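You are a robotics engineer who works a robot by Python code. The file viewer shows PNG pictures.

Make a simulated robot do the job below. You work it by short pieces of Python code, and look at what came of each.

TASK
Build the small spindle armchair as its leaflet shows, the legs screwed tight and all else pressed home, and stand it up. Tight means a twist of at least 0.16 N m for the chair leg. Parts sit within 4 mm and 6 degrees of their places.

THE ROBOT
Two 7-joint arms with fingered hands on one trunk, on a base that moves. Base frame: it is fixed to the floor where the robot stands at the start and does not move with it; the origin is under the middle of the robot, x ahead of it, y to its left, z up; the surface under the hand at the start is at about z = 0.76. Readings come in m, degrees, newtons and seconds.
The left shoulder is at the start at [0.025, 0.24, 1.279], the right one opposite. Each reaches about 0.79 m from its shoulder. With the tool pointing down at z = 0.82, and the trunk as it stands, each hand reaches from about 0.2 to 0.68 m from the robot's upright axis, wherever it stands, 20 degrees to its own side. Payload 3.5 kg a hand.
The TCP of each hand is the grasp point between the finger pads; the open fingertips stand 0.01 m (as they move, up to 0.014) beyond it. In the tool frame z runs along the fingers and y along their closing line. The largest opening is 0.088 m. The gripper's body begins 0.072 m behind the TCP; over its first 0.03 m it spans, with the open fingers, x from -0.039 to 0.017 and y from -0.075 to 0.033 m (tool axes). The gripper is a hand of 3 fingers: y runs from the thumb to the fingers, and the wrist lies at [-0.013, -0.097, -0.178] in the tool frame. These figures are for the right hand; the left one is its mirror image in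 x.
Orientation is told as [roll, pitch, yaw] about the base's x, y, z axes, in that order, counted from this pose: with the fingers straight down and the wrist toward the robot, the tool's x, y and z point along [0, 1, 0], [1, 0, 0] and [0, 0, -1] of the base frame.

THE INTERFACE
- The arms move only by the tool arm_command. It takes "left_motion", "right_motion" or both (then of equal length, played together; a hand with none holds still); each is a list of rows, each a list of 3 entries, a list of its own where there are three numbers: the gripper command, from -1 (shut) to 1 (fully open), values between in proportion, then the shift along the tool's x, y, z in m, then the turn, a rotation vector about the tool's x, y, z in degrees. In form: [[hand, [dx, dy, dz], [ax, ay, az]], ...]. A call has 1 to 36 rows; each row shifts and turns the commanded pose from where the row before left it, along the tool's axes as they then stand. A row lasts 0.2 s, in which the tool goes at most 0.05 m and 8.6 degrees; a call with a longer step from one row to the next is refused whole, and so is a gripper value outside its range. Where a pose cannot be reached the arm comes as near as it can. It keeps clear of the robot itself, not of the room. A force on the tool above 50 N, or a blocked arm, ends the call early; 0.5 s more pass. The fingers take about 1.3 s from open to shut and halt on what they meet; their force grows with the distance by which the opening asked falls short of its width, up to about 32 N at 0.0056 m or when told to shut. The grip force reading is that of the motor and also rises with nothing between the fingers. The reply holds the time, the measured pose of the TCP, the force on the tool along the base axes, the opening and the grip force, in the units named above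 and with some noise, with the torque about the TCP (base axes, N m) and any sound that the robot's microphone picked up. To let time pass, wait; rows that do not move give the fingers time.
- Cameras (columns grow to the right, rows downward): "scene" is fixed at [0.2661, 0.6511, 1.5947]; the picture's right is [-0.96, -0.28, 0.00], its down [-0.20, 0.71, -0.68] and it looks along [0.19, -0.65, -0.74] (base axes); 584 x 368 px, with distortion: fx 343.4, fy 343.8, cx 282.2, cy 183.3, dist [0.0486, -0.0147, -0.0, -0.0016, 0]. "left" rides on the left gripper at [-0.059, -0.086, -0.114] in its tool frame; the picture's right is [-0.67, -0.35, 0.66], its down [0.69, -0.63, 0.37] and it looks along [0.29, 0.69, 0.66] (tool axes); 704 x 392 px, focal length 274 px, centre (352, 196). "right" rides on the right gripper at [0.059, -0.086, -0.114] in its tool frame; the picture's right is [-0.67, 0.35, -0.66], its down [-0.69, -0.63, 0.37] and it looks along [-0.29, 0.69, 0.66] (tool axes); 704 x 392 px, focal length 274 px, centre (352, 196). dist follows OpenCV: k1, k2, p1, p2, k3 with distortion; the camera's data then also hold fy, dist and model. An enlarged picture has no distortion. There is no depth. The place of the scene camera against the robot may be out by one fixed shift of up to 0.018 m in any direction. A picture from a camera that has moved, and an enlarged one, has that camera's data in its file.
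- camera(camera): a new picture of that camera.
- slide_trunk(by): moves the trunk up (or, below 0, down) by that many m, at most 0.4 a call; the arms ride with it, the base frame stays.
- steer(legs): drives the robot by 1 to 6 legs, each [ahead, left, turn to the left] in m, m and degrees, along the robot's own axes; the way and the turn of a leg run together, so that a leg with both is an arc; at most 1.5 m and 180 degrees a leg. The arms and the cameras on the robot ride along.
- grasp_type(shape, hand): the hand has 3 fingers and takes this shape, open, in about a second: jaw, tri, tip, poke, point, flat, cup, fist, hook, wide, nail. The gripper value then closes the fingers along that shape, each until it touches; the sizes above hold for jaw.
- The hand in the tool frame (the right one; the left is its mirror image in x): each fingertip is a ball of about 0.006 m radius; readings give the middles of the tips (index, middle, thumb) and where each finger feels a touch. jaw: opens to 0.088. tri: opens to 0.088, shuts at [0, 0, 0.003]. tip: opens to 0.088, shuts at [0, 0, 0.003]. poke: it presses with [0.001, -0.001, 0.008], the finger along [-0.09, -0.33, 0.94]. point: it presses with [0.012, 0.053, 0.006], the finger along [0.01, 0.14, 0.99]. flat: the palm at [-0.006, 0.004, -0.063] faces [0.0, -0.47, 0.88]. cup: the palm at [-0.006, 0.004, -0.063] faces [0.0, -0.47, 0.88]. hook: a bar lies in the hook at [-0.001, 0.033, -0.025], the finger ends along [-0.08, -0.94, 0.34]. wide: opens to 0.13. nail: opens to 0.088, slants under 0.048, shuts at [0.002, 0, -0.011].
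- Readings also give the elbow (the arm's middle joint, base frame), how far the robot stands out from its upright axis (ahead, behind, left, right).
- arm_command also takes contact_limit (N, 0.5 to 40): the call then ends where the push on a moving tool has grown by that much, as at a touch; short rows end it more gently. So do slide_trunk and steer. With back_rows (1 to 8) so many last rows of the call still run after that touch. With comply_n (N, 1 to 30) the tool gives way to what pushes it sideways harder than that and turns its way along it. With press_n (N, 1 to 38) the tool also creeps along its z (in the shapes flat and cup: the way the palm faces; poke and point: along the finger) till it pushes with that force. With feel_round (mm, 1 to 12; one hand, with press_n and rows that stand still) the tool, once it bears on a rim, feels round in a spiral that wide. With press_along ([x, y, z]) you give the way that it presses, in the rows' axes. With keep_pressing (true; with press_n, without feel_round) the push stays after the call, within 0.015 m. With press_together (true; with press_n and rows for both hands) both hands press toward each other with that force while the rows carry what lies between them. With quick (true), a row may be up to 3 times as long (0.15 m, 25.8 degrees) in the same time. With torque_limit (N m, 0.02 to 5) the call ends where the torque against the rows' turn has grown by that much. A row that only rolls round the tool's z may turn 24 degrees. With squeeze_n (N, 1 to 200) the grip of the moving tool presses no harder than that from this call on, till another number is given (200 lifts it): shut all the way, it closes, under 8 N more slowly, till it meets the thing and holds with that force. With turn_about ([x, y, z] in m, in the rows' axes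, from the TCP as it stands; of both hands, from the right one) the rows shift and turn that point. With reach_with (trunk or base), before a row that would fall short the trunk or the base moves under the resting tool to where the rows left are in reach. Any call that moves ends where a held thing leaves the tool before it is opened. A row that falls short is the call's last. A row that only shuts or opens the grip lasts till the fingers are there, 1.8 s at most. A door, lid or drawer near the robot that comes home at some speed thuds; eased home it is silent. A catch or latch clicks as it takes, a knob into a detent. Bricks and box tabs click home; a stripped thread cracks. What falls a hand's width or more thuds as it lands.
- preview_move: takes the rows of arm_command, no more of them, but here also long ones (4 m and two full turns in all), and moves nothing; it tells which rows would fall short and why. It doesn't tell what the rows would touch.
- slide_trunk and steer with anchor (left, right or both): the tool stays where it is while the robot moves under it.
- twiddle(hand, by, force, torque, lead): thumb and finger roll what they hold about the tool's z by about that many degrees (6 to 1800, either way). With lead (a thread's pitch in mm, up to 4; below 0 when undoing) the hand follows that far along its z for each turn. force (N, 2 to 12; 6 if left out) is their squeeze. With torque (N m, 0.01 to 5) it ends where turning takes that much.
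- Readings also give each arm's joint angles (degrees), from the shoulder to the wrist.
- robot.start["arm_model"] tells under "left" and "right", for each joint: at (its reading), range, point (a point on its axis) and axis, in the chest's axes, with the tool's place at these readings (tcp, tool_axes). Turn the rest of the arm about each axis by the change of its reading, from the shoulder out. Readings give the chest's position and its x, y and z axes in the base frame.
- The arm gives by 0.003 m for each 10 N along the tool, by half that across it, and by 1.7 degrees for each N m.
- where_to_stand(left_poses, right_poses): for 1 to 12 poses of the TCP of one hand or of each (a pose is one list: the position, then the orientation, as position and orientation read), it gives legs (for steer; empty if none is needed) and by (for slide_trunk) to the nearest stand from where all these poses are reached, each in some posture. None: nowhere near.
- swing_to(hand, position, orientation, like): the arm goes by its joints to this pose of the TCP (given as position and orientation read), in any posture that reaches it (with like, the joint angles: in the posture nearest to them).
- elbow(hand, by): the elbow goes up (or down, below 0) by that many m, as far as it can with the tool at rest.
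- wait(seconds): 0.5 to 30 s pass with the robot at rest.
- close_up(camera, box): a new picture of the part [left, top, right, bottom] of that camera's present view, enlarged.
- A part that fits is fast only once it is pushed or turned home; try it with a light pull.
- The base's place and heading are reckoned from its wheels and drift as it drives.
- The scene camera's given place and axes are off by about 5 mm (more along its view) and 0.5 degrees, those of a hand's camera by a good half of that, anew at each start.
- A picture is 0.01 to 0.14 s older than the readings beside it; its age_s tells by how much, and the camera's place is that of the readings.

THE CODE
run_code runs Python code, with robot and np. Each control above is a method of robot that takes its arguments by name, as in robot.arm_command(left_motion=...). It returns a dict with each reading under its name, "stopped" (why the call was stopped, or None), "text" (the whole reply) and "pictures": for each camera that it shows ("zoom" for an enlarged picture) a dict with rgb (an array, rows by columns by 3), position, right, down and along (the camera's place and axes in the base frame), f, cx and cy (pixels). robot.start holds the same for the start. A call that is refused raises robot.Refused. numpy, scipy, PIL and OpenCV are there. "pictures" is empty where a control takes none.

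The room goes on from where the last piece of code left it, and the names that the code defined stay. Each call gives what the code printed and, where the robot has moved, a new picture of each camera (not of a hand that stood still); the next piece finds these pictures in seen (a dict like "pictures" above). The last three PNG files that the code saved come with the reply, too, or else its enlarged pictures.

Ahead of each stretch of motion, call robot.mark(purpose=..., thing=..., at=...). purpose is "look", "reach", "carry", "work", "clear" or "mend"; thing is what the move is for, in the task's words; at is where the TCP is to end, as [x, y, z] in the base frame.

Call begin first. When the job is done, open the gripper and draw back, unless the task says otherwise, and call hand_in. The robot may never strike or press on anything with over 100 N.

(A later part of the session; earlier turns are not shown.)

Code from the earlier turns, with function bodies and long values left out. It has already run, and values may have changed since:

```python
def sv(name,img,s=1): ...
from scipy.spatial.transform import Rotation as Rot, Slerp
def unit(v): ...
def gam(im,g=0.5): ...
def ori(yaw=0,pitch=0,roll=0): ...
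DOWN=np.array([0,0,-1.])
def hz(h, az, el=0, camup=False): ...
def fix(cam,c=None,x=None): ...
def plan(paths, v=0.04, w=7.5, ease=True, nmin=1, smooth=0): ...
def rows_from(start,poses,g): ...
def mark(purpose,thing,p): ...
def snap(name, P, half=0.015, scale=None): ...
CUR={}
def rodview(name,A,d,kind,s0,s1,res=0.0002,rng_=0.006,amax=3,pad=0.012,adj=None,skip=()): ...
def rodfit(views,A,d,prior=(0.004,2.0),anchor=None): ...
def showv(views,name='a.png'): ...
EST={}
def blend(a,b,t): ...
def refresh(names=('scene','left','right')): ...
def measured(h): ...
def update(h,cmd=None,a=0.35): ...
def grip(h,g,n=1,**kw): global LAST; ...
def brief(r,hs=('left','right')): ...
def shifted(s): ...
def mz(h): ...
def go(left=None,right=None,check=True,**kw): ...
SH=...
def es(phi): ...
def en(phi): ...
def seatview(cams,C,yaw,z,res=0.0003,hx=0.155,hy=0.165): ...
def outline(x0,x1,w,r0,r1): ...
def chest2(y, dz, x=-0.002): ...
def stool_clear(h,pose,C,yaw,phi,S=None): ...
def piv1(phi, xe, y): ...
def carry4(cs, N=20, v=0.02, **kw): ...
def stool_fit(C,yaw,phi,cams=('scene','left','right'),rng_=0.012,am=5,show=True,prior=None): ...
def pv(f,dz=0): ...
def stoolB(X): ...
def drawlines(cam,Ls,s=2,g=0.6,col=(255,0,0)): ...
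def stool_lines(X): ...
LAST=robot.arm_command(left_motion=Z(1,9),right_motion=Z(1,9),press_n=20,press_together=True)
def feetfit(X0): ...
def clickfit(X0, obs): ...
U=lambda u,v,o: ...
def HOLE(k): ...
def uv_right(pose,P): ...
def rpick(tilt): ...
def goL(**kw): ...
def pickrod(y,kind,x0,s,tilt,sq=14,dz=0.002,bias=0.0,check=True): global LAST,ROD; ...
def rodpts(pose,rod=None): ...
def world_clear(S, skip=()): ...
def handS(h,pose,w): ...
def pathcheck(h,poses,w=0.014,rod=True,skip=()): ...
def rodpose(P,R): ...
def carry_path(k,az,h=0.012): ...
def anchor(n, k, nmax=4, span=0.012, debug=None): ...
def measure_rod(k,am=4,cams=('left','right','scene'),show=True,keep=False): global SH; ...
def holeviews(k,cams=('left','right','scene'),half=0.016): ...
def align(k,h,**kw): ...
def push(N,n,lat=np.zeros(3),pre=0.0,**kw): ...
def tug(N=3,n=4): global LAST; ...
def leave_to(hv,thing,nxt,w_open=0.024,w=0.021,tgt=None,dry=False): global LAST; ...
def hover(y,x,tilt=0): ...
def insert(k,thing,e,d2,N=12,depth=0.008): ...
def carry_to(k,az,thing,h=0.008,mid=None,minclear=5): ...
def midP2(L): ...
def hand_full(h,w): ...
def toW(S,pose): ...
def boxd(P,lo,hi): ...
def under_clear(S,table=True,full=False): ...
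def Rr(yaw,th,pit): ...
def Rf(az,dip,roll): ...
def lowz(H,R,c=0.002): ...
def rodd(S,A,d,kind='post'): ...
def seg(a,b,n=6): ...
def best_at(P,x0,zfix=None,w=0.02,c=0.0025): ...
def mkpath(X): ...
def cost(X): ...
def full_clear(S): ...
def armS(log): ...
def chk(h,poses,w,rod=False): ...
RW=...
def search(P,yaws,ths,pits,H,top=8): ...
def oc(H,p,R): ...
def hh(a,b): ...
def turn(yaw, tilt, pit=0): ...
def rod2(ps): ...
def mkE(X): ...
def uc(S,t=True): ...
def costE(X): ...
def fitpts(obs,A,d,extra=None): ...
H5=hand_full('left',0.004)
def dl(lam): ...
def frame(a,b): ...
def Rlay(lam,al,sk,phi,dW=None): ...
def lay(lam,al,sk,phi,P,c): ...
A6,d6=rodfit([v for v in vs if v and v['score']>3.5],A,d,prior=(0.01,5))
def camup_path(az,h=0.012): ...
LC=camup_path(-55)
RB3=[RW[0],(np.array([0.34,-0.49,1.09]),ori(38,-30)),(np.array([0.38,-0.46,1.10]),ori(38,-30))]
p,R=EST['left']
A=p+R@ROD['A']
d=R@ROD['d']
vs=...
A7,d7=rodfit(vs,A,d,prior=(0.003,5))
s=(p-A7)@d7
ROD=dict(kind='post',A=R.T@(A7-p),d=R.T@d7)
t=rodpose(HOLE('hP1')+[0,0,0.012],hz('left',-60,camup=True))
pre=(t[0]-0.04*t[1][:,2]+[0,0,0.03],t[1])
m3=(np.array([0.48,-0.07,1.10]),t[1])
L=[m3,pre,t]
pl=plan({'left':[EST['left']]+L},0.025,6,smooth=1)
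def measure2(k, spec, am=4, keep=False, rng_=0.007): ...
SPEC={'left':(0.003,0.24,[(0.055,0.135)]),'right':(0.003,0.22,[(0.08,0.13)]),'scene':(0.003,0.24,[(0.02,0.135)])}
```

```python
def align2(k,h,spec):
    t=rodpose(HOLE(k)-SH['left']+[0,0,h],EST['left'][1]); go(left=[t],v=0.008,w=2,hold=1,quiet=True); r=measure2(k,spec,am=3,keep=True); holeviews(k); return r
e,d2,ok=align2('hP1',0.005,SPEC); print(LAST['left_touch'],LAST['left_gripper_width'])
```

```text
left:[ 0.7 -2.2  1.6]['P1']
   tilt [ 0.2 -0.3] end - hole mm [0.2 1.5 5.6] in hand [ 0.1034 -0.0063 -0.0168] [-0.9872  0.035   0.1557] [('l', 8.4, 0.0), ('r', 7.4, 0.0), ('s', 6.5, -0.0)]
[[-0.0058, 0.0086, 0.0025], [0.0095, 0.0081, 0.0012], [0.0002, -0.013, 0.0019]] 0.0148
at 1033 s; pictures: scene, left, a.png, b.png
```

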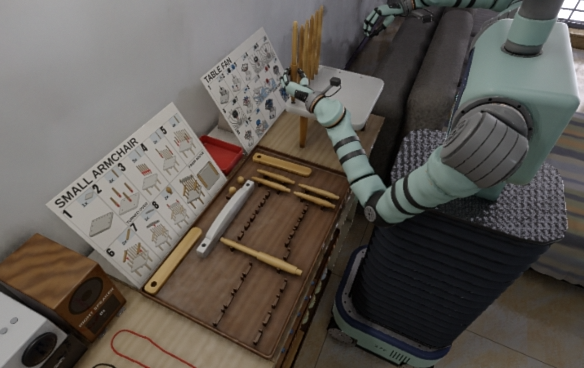

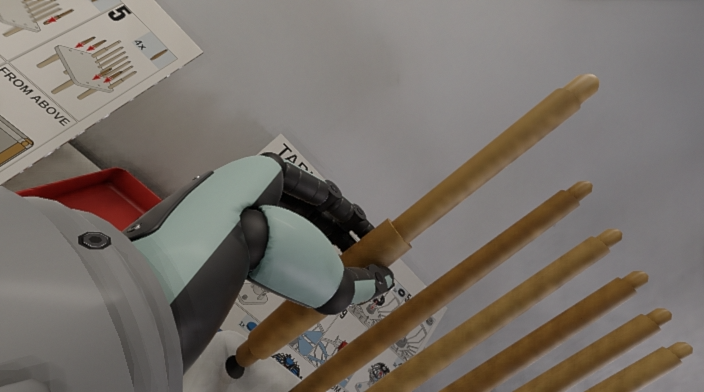

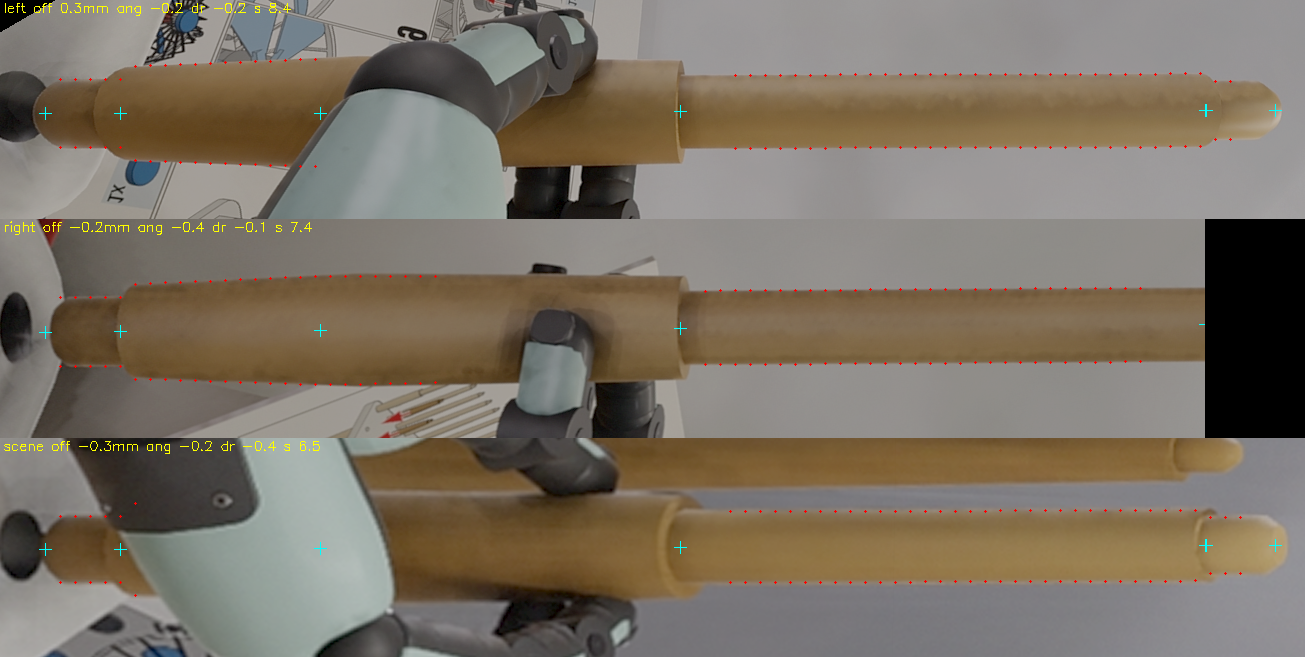

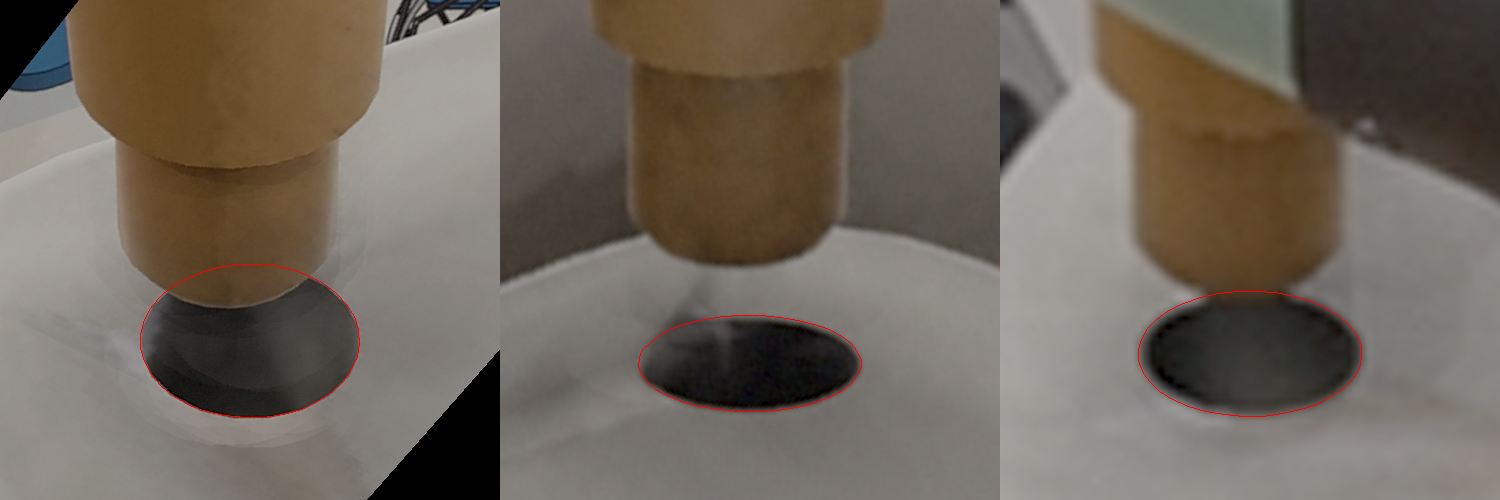

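```python
insert('hP1','back post',np.array([0.0005,0.0011,e[2]+0.0015]),d2,N=12)
print(LAST.get('heard'),LAST['left_touch'])
```

```text
t 1034.9 stopped: stopped in row 5 (left hand): the force on the tool changed by as much as was asked; the commanded pose now lies on the row's line, as far along as the tool got | trunk [-0.283, 0.172]
  left T [ 0.5311 -0.1959  1.058 ] rpy [-98.7  -1.9  30.3] F [-0.2  0.7  0.6] M [-0.02 -0.03 -0.01] w 0.0152 grip 15.2 q [26, -2, -34, 97, -39, -30, 154]
     touch [[-0.0054, 0.0086, 0.0031], [0.0101, 0.0083, 0.0021], [-0.0007, -0.0122, 0.0019]]
  + stopped in row 5 (left hand) the force on the tool changed by as much as was asked; the commanded pose now lies on the row's line, as far along as the tool got
   off target left [0.8 1.2 6.7] mm [-0.1  0.   0. ] elbow [0.1607 0.0942 0.9338]
Traceback (most recent call last):
  File "code252", line 1, in <module>
    insert('hP1','back post',np.array([0.0005,0.0011,e[2]+0.0015]),d2,N=12)
    ~~~~~~^^^^^^^^^^^^^^^^^^^^^^^^^^^^^^^^^^^^^^^^^^^^^^^^^^^^^^^^^^^^^^^^^
  File "code187", line 8, in insert
    if LAST['stopped']: refresh(); holeviews(k,('left','right')); raise RuntimeError('met something')
                                                                  ^^^^^^^^^^^^^^^^^^^^^^^^^^^^^^^^^^^
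RuntimeError: met something
at 1035 s; pictures: scene, left, b.png
```

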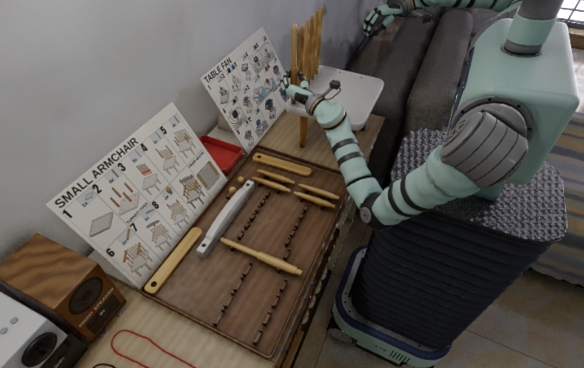

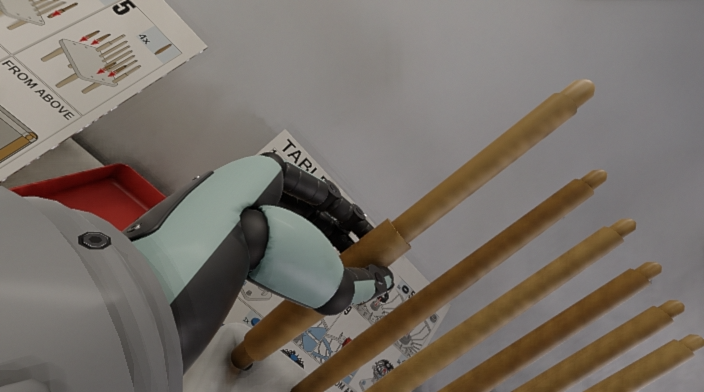

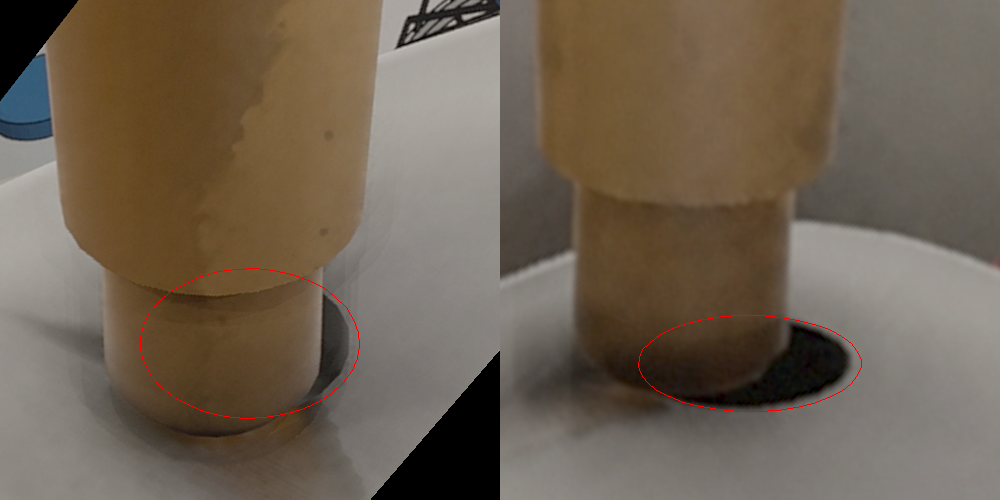

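```python
EST['left']=measured('left'); SHk=dict(SH)
e,d2,ok=measure2('hP1',SPEC,am=3,keep=True)
print(SH['left'],SHk['left'])
```

```text
left:[0. 0. 0.][]
   tilt [ 1.6 -1.4] end - hole mm [-2.   5.2 -4.4] in hand [ 0.103  -0.0069 -0.0189] [-0.9818  0.0452  0.1847] [('l', 8.2, 0.4), ('r', 7.4, -0.2), ('s', 6.3, -1.1)]
[0. 0. 0.] [ 0.0007 -0.0022  0.0016]
at 1035 s; pictures: a.png
```

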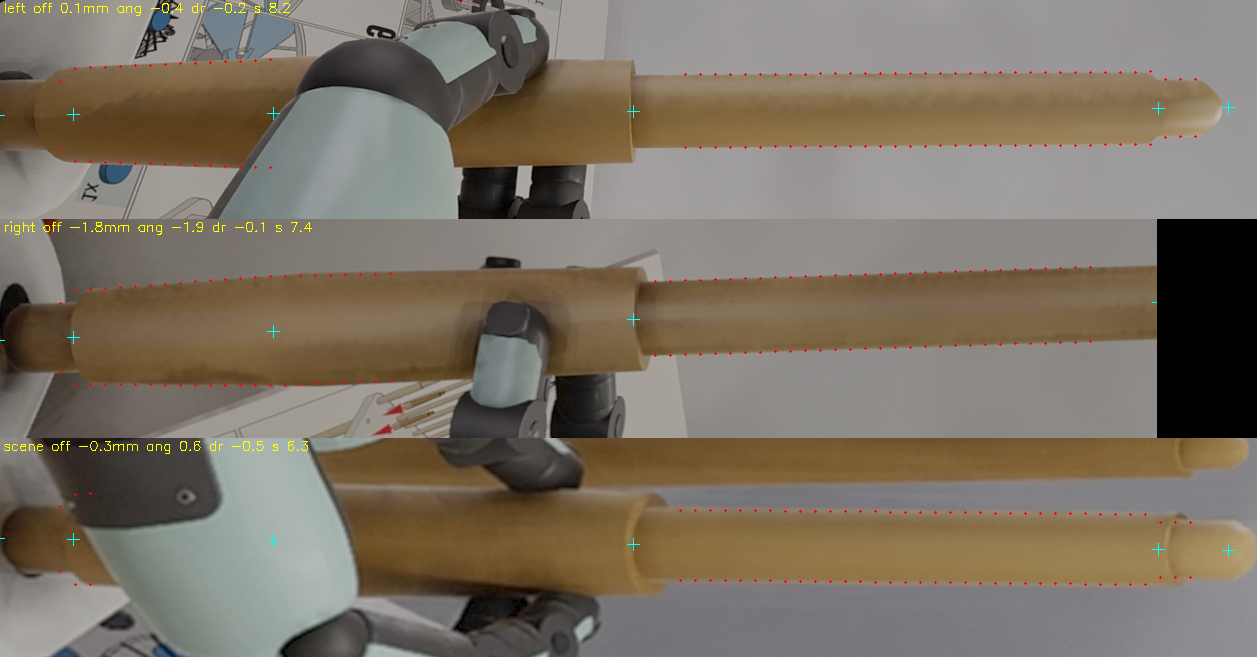

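```python
def measure2(k,spec,am=4,keep=(),rng_=0.007):
    refresh(tuple(spec)); p,R=EST['left']; kind=ROD['kind']; A=p+R@ROD['A']; d=R@ROD['d']; msg=''
    for n in spec:
        if n in keep: continue
        sh,js=anchor(n,k)
        if js: SH[n]=sh
        msg+=f" {n}:{np.round(SH[n]*1000,1)}{js}"
    A=A+SH['left']; lo=0.004 if A[2]>HOLE(k)[2]-0.002 else HOLE(k)[2]-A[2]+0.004; vs=[]
    for n,(s0,s1,sk) in spec.items():
        v=rodview(n,A,d,kind,max(s0,lo),s1,adj=shifted(SH[n]),amax=am,rng_=rng_,skip=sk)
        if v: v['sig']={'left':0.0004,'right':0.0004,'scene':0.0007}[n]; vs.append(v)
    showv(vs); ok=[v for v in vs if v['score']>3.0]; A2,d2=rodfit(ok,A,d,prior=(0.005,4))
    ROD['A'],ROD['d']=R.T@(A2-SH['left']-p),R.T@d2; e=A2-HOLE(k)
    print(msg); print('   tilt',np.round(np.degrees(d2[:2]),1),'end - hole mm',np.round(e*1000,1),'in hand',ROD['A'],ROD['d'],[(v['name'][0],round(float(v['score']),1),round(float(((A2-v['C'])@v['N'])*1000),1)) for v in vs])
    return e,d2,{v['name'] for v in ok}
SH['left']=SHk['left']
e,d2,ok=measure2('hP1',SPEC,am=3,keep=('left',))
ROD['A']=ROD['A']+max(0,-e[2]-0.0005)*ROD['d']   # it stands on the surface
p,R=EST['left']; t=rodpose(HOLE('hP1')-SH['left']+[0,0,0.0025],R)
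go(left=[(p+[0,0,0.003],R),t],v=0.003,w=1,hold=1,quiet=True); EST['left']=measured('left')
e,d2,ok=measure2('hP1',SPEC,am=3,keep=('left','right','scene')); holeviews('hP1'); print(LAST['left_touch'])
```

```text
right:[ 0.2 -1.7  0.7]['A1', 'A2', 'P2', 'A3'] scene:[-0.1  0.3 -0.4][]
   tilt [ 1.5 -1.4] end - hole mm [-1.9  3.7 -2.7] in hand [ 0.1028 -0.0072 -0.0198] [-0.9818  0.0446  0.1847] [('l', 8.3, 0.1), ('r', 7.4, -0.0), ('s', 6.3, -0.4)]

   tilt [-0.1 -1.4] end - hole mm [0.5 2.7 3. ] in hand [ 0.1007 -0.0055 -0.0195] [-0.9798  0.0339  0.197 ] [('l', 7.9, 0.4), ('r', 7.4, -0.2), ('s', 6.3, -1.2)]
[[-0.0055, 0.0086, 0.0031], [0.0106, 0.0074, 0.0022], [-0.0002, -0.013, 0.001]]
at 1036 s; pictures: scene, a.png, b.png
```

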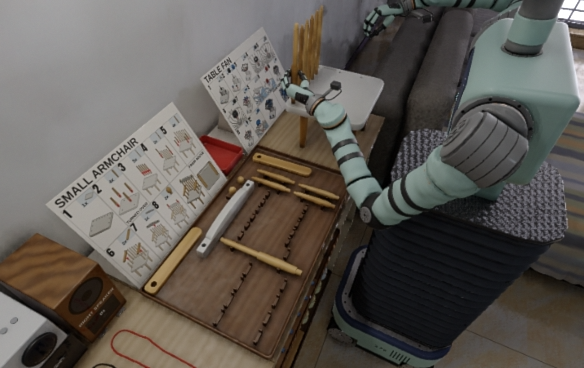

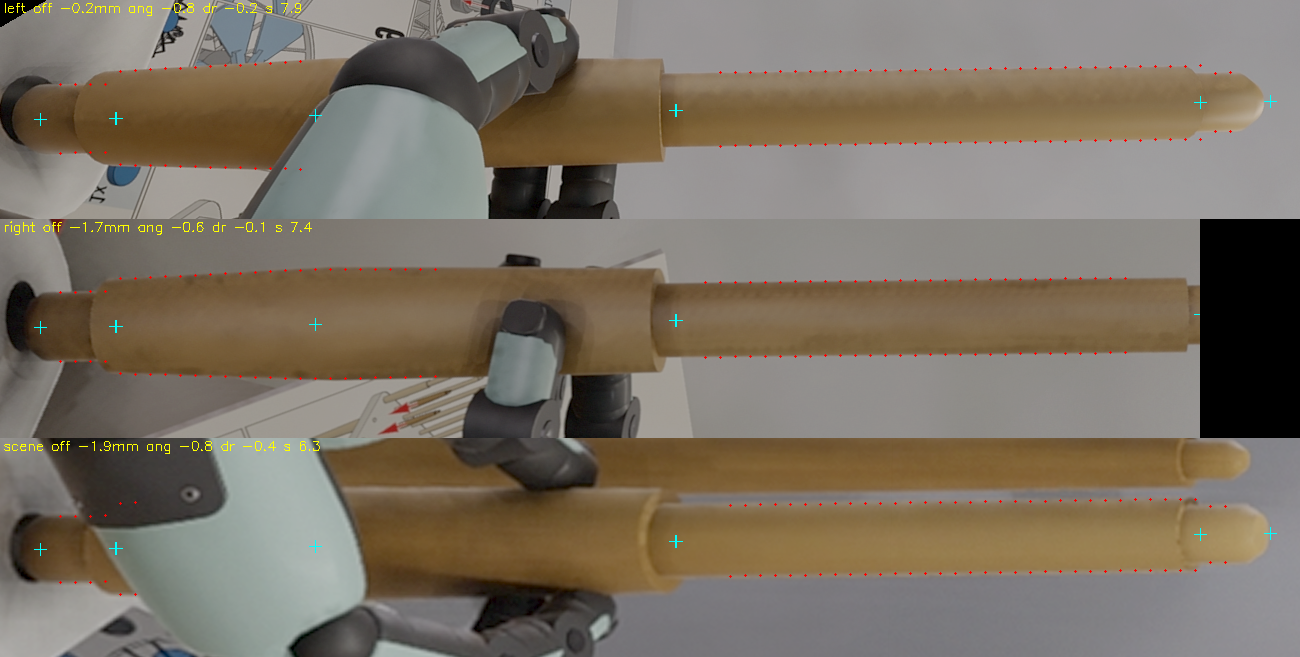

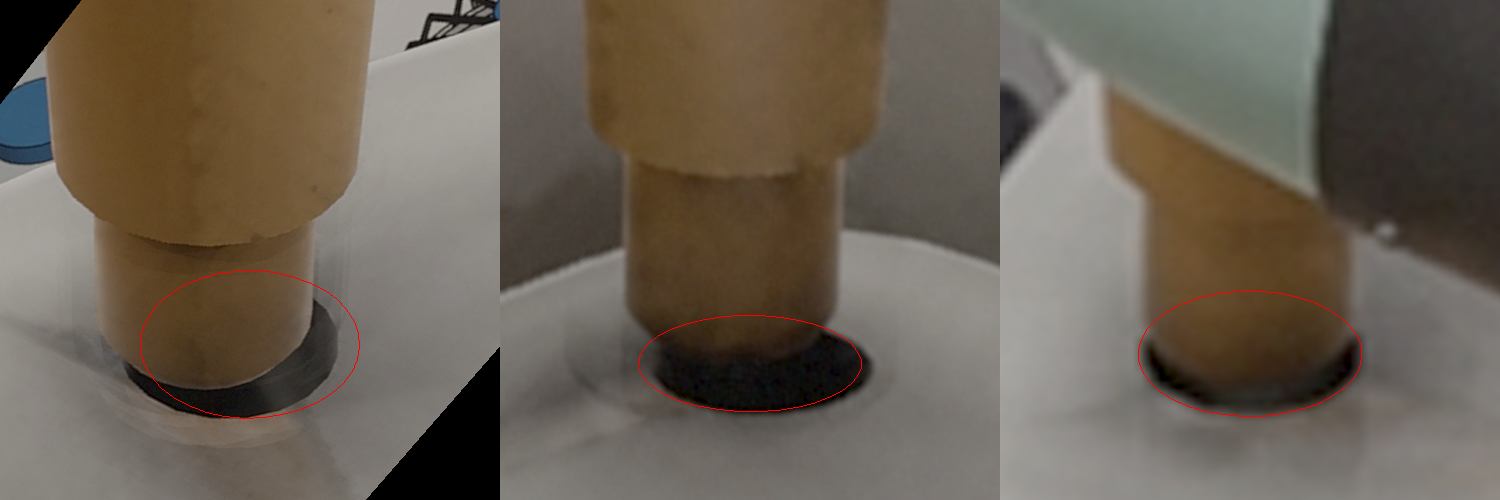

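```python
p,R=EST['left']; t=p+[0,-0.0022,0]
go(left=[(t,R),(t+[0,0,-0.010],R)],v=0.0025,contact_limit=4); EST['left']=measured('left')
refresh(); holeviews('hP1')
```

```text
t 1037.6 stopped: stopped in row 5 (left hand): the force on the tool changed by as much as was asked; the commanded pose now lies on the row's line, as far along as the tool got | trunk [-0.283, 0.172]
  left T [ 0.5294 -0.2004  1.059 ] rpy [-100.3   -2.7   30.3] F [0.1 0.7 0.1] M [-0.01  0.01  0.02] w 0.013 grip 15.2 q [26, -2, -35, 95, -46, -29, 161]
     touch [[-0.0039, 0.0089, 0.004], [0.0103, 0.0078, 0.0024], [0.0012, -0.0135, 0.0022]]
  + stopped in row 5 (left hand) the force on the tool changed by as much as was asked; the commanded pose now lies on the row's line, as far along as the tool got
   off target left [ 0.3 -2.6  6.6] mm [-0.1 -0.1 -0.1] elbow [0.1591 0.0954 0.9326]
at 1038 s; pictures: scene, left, b.png
```

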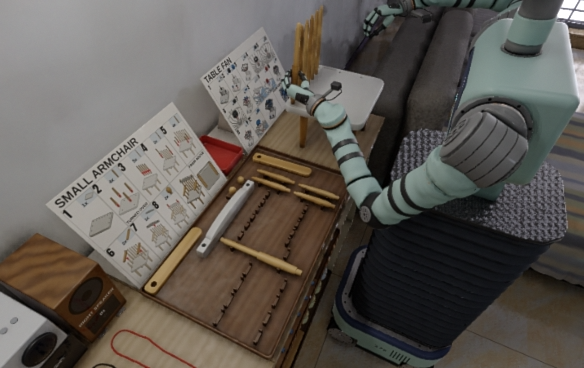

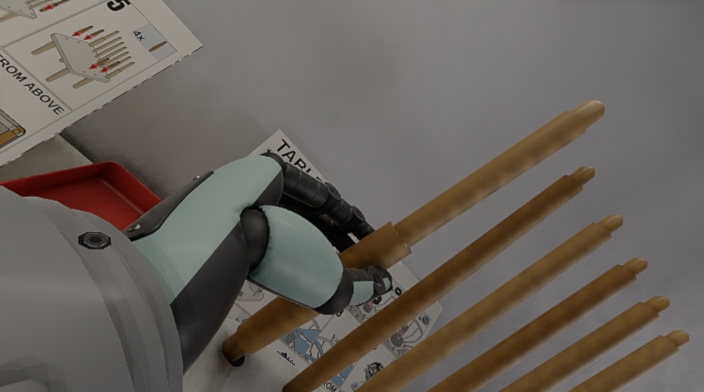

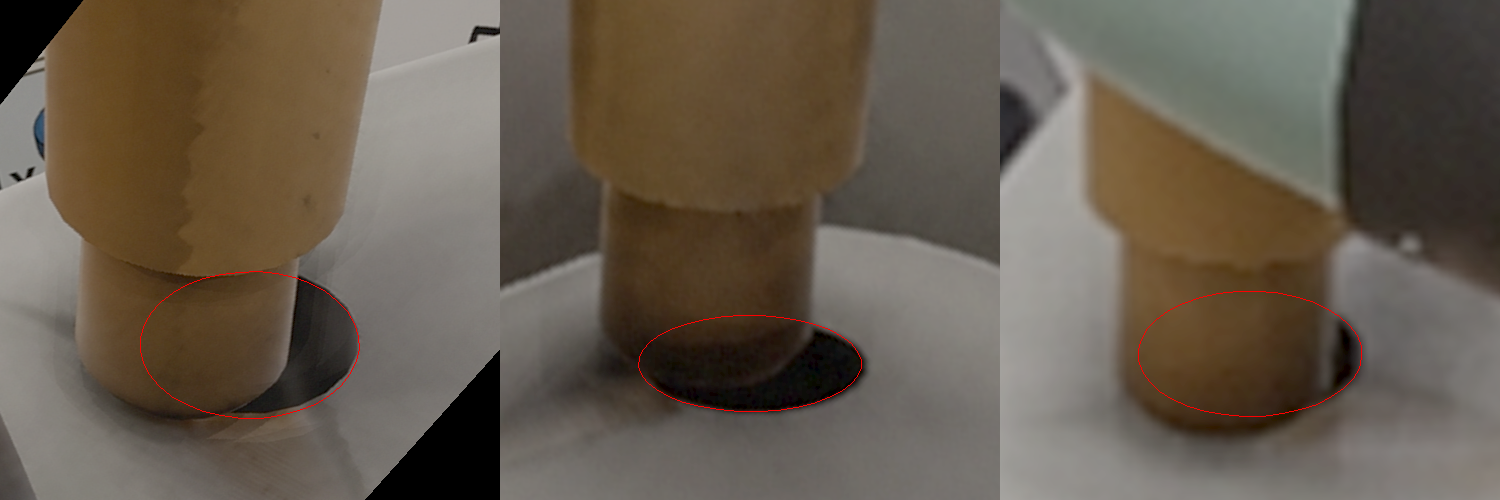

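```python
e,d2,ok=measure2('hP1',SPEC,am=7,keep=('left',),rng_=0.009); p,R=EST['left']
s=-ROD['A'][0]/ROD['d'][0]; print(s,ROD['A']+s*ROD['d'],R,LAST['left_fingertips'])
z=snap('right',p,half=0.03); sv('b.png',gam(z['rgb'],0.5)); z=snap('left',p,half=0.03); sv('c.png',gam(z['rgb'],0.5))
```

```text
right:[ 0.1 -1.7  0.8]['A1', 'A2', 'P2', 'A3'] scene:[-0.1  0.3 -0.4][]
   tilt [-0.5 -5. ] end - hole mm [ 0.5  4.9 -0. ] in hand [ 0.0992 -0.0023 -0.0258] [-0.9685 -0.0044  0.2489] [('l', 7.2, -0.2), ('r', 7.4, 0.1), ('s', 5.1, 0.6)]
0.10246810365751029 [ 0.     -0.0027 -0.0002] [[ 0.131   0.863   0.488 ]
 [-0.1309  0.503  -0.8543]
 [-0.9827  0.048   0.1788]] [[-0.0037, 0.0116, 0.0035], [0.0098, 0.0108, 0.0032], [0.0001, -0.0169, 0.0028]]
at 1038 s; pictures: a.png, b.png, c.png
```

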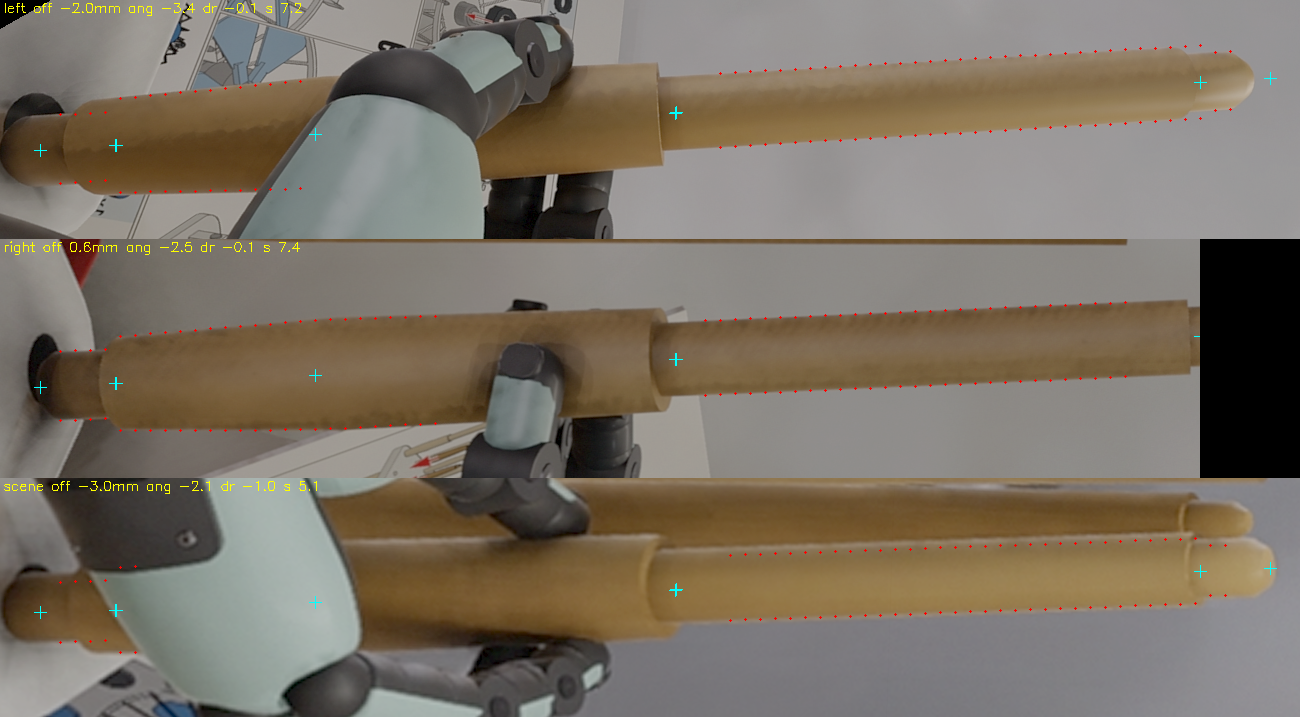

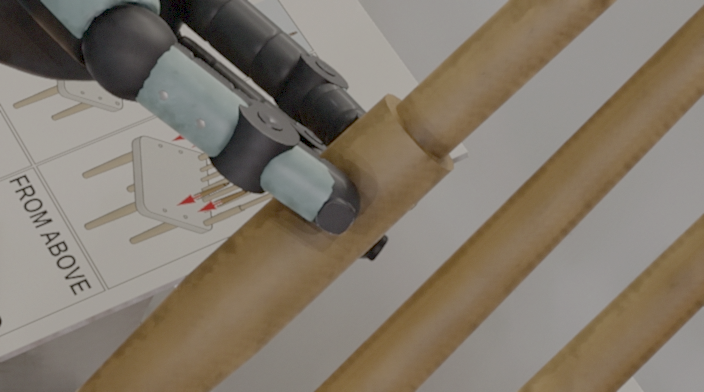

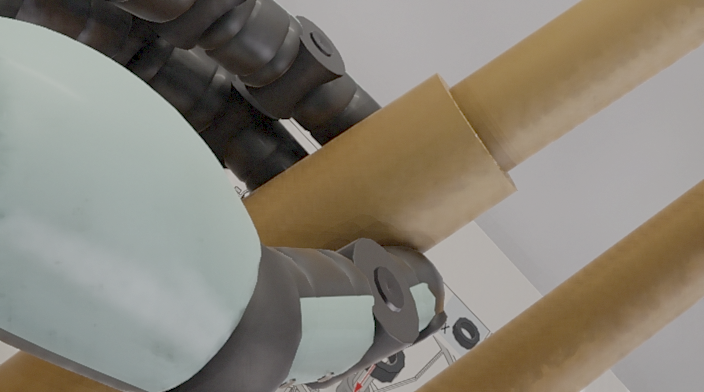

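```python
p,R=EST['left']; foot=p+R@ROD['A']; g=ROD['A']+s*ROD['d']; print(foot,g)
dn=unit(np.array([-1,0.0,0.02])); keepROD=dict(ROD); ROD=dict(kind='post',A=g-s*dn,d=dn); t=rodpose(foot,R); ROD=keepROD
print(t[0]-p,np.degrees(Rot.from_matrix(t[1]@R.T).as_rotvec()))
mark('mend','back post',t[0])
rows=[(p,R)]*2+[blend((p,R),t,u) for u in (0.15,0.35,0.55,0.75,0.9,1.0)]
LAST=robot.arm_command(left_motion=rows_from(EST['left'],rows,-1),press_n=3.5,press_along=[float(x) for x in R.T@DOWN]); update('left'); EST['left']=measured('left'); brief(LAST,['left']); print(LAST['left_fingertips'])
p,R=EST['left']; ROD=dict(kind='post',A=R.T@(foot-p),d=unit(g-R.T@(foot-p)))
e,d2,ok=measure2('hP1',SPEC,am=9,keep=('left',),rng_=0.010); holeviews('hP1'); s=-ROD['A'][0]/ROD['d'][0]; print(s,ROD['A']+s*ROD['d'])
```

```text
[ 0.5281 -0.193   0.9572] [ 0.     -0.0027 -0.0002]
[0.0009 0.0091 0.0002] [6.5195 6.9453 0.    ]
t 1039.7 stopped: None | trunk [-0.283, 0.172]
  left T [ 0.5316 -0.1916  1.0593] rpy [-91.7  -0.2  30. ] F [-0.7 -1.2  6. ] M [-0.03 -0.04 -0.02] w 0.0139 grip 14.7 q [30, 4, -38, 101, -22, -44, 149]
     touch [[-0.0052, 0.008, 0.0031], [0.0099, 0.0078, 0.0031], [0.0, -0.0136, 0.0019]]
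[[-0.0046, 0.0107, 0.0029], [0.0098, 0.0108, 0.0032], [0.0002, -0.0167, 0.0033]]
 right:[-0.5 -1.6  1.1]['A1', 'A2', 'P2', 'A3'] scene:[-0.1  0.3 -0.4][]
   tilt [ 0.1 -0.2] end - hole mm [ 0.   5.7 -0. ] in hand [ 0.1026 -0.0032 -0.0035] [-0.9994  0.0019  0.0345] [('l', 7.7, 0.1), ('r', 7.3, -0.1), ('s', 6.3, -0.4)]
0.10262405649839486 [ 0.     -0.003   0.0001]
at 1040 s; pictures: scene, left, a.png, b.png
```

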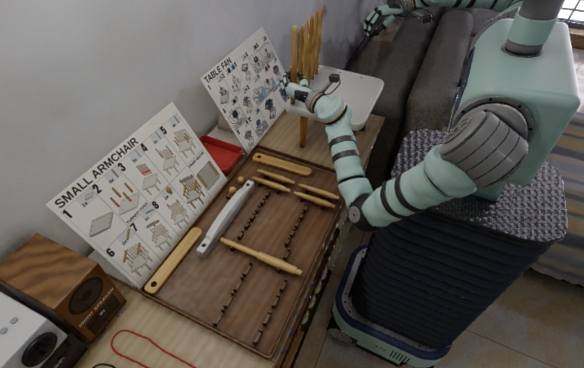

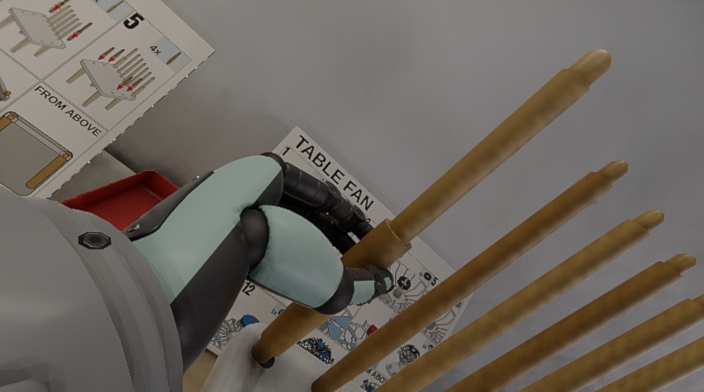

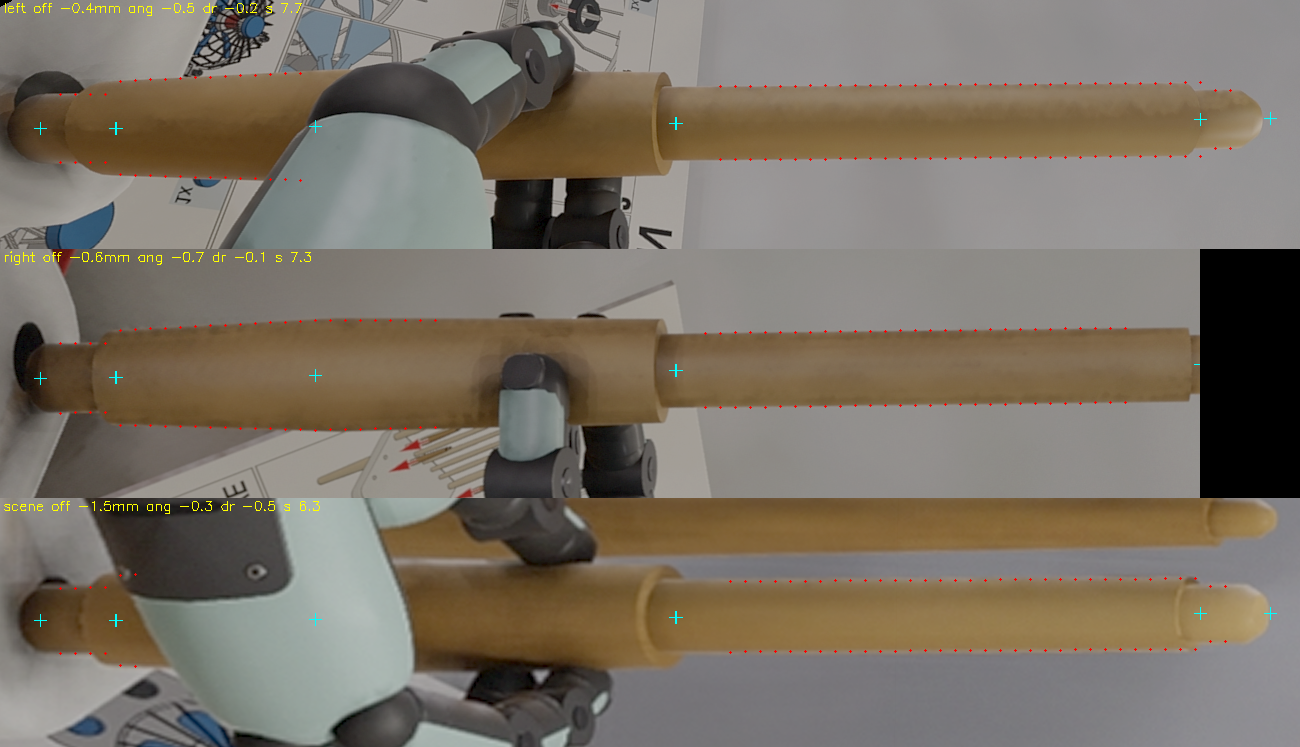

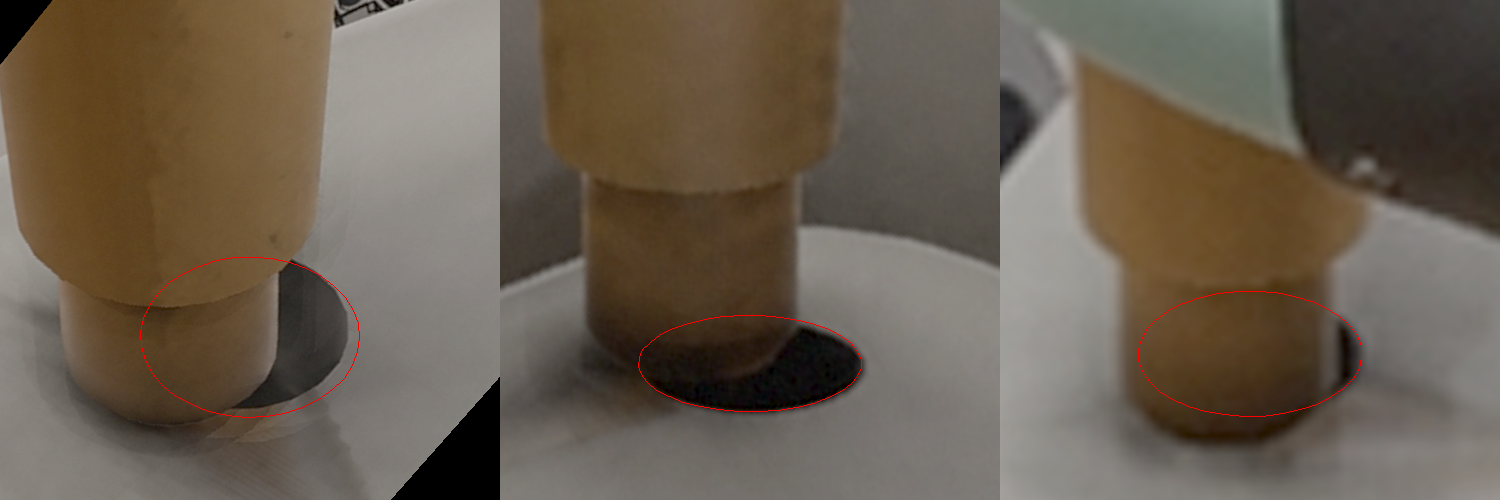

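```python
p,R=EST['left']
go(left=[(p+[0,0,0.0025],R),(p+[0.0003,-0.0068,0.0025],R)],v=0.004,hold=0,quiet=True); EST['left']=measured('left'); brief(LAST,['left'])
e,d2,ok=measure2('hP1',SPEC,am=4,keep=('left',),rng_=0.006); holeviews('hP1')
```

```text
t 1040.9 stopped: None | trunk [-0.283, 0.172]
  left T [ 0.5309 -0.1968  1.0604] rpy [-91.6   0.   30.2] F [-0.1 -0.4 -1.3] M [-0.01  0.03  0.  ] w 0.0138 grip 15.2 q [31, 3, -38, 101, -22, -44, 149]
     touch [[-0.0053, 0.0079, 0.003], [0.0098, 0.0078, 0.0012], [0.0004, -0.0133, 0.0023]]
 right:[-0.1 -1.1  0.9]['P1', 'A1', 'A2', 'P2'] scene:[-0.1  0.3 -0.4][]
   tilt [ 3.9 -7.4] end - hole mm [-7.6 12.3  2.8] in hand [ 0.1006 -0.0033 -0.0182] [-0.985  -0.0052  0.1726] [('l', 5.5, 0.0), ('r', 1.7, -1.9), ('s', 5.9, -0.0)]
at 1041 s; pictures: scene, left, a.png, b.png
```

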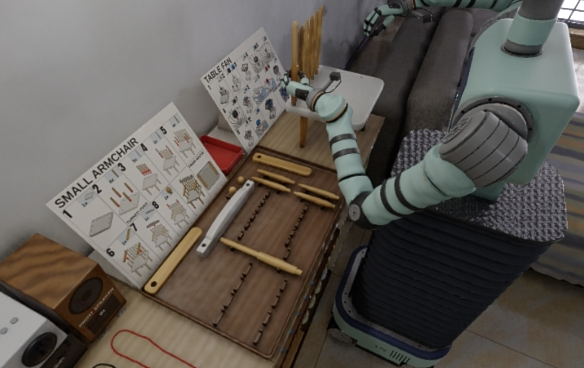

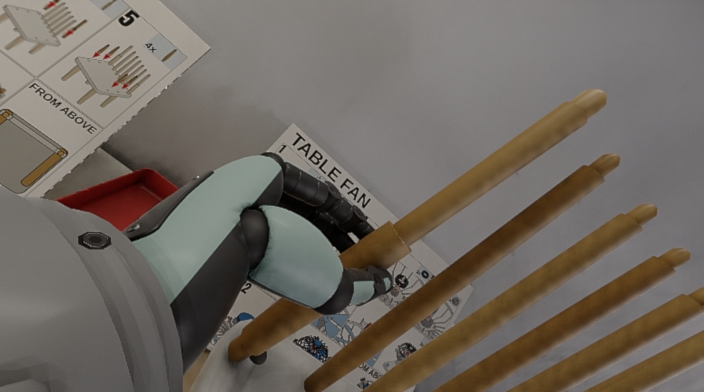

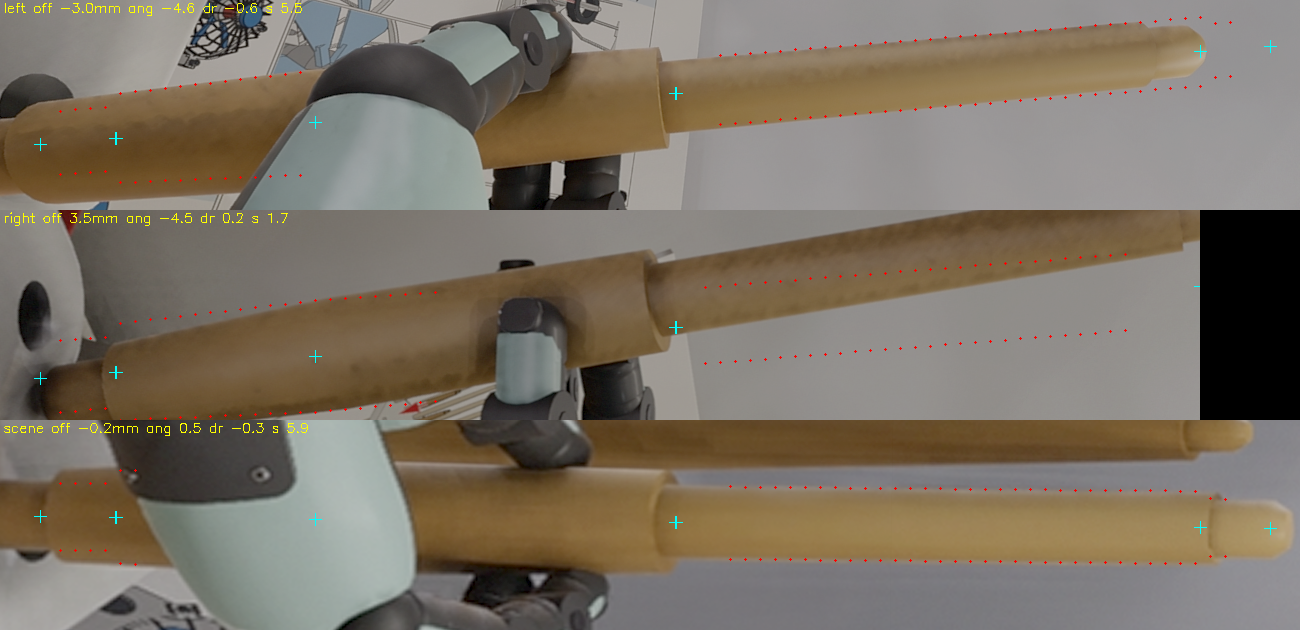

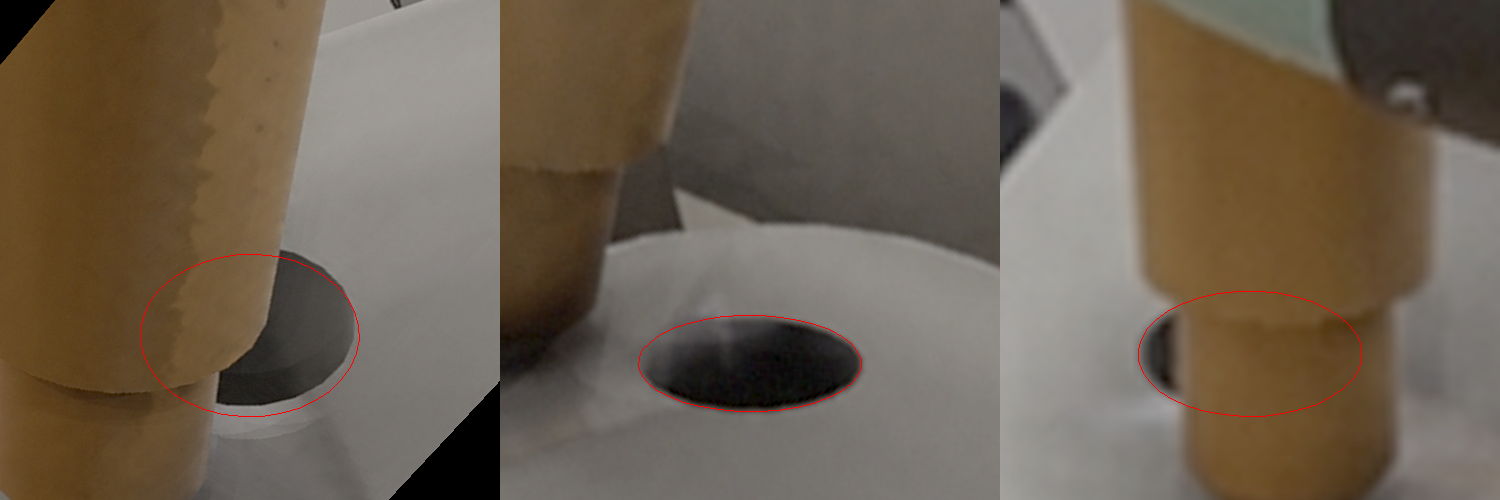

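```python
e,d2,ok=measure2('hP1',SPEC,am=4,keep=('left',),rng_=0.007); assert len(ok)==3
p,R=EST['left']; zt=unit(R[:,2]*[1,1,0]); t=rodpose(HOLE('hP1')-SH['left']+[0,0,0.005]+0.0015*zt,R)
m=blend((p,R),t,0.3); m[0][2]=t[0][2]+0.001
go(left=[m,t],v=0.004,w=2.5,hold=1,quiet=True); EST['left']=measured('left')
e,d2,ok=measure2('hP1',SPEC,am=4,rng_=0.006); holeviews('hP1')
```

```text
right:[-0.1 -1.1  0.9]['P1', 'A1', 'A2', 'P2'] scene:[-0.1  0.3 -0.4][]
   tilt [ 5.  -8.7] end - hole mm [-8.9 14.9  3.3] in hand [ 0.1    -0.0031 -0.0211] [-0.9796 -0.0009  0.2011] [('l', 7.2, 0.1), ('r', 7.2, -0.0), ('s', 6.3, -0.2)]
 left:[ 0.6 -2.6  1.7]['P1'] right:[-0.2 -1.5  1. ]['A1', 'A2', 'P2', 'A3'] scene:[-0.1  0.3 -0.4][]
   tilt [ 0.6 -0.5] end - hole mm [-0.5 -1.1  4. ] in hand [ 0.1    -0.0029 -0.0214] [-0.9787 -0.0011  0.2052] [('l', 7.9, 0.0), ('r', 7.2, -0.0), ('s', 6.2, -0.1)]
at 1042 s; pictures: scene, left, a.png, b.png
```

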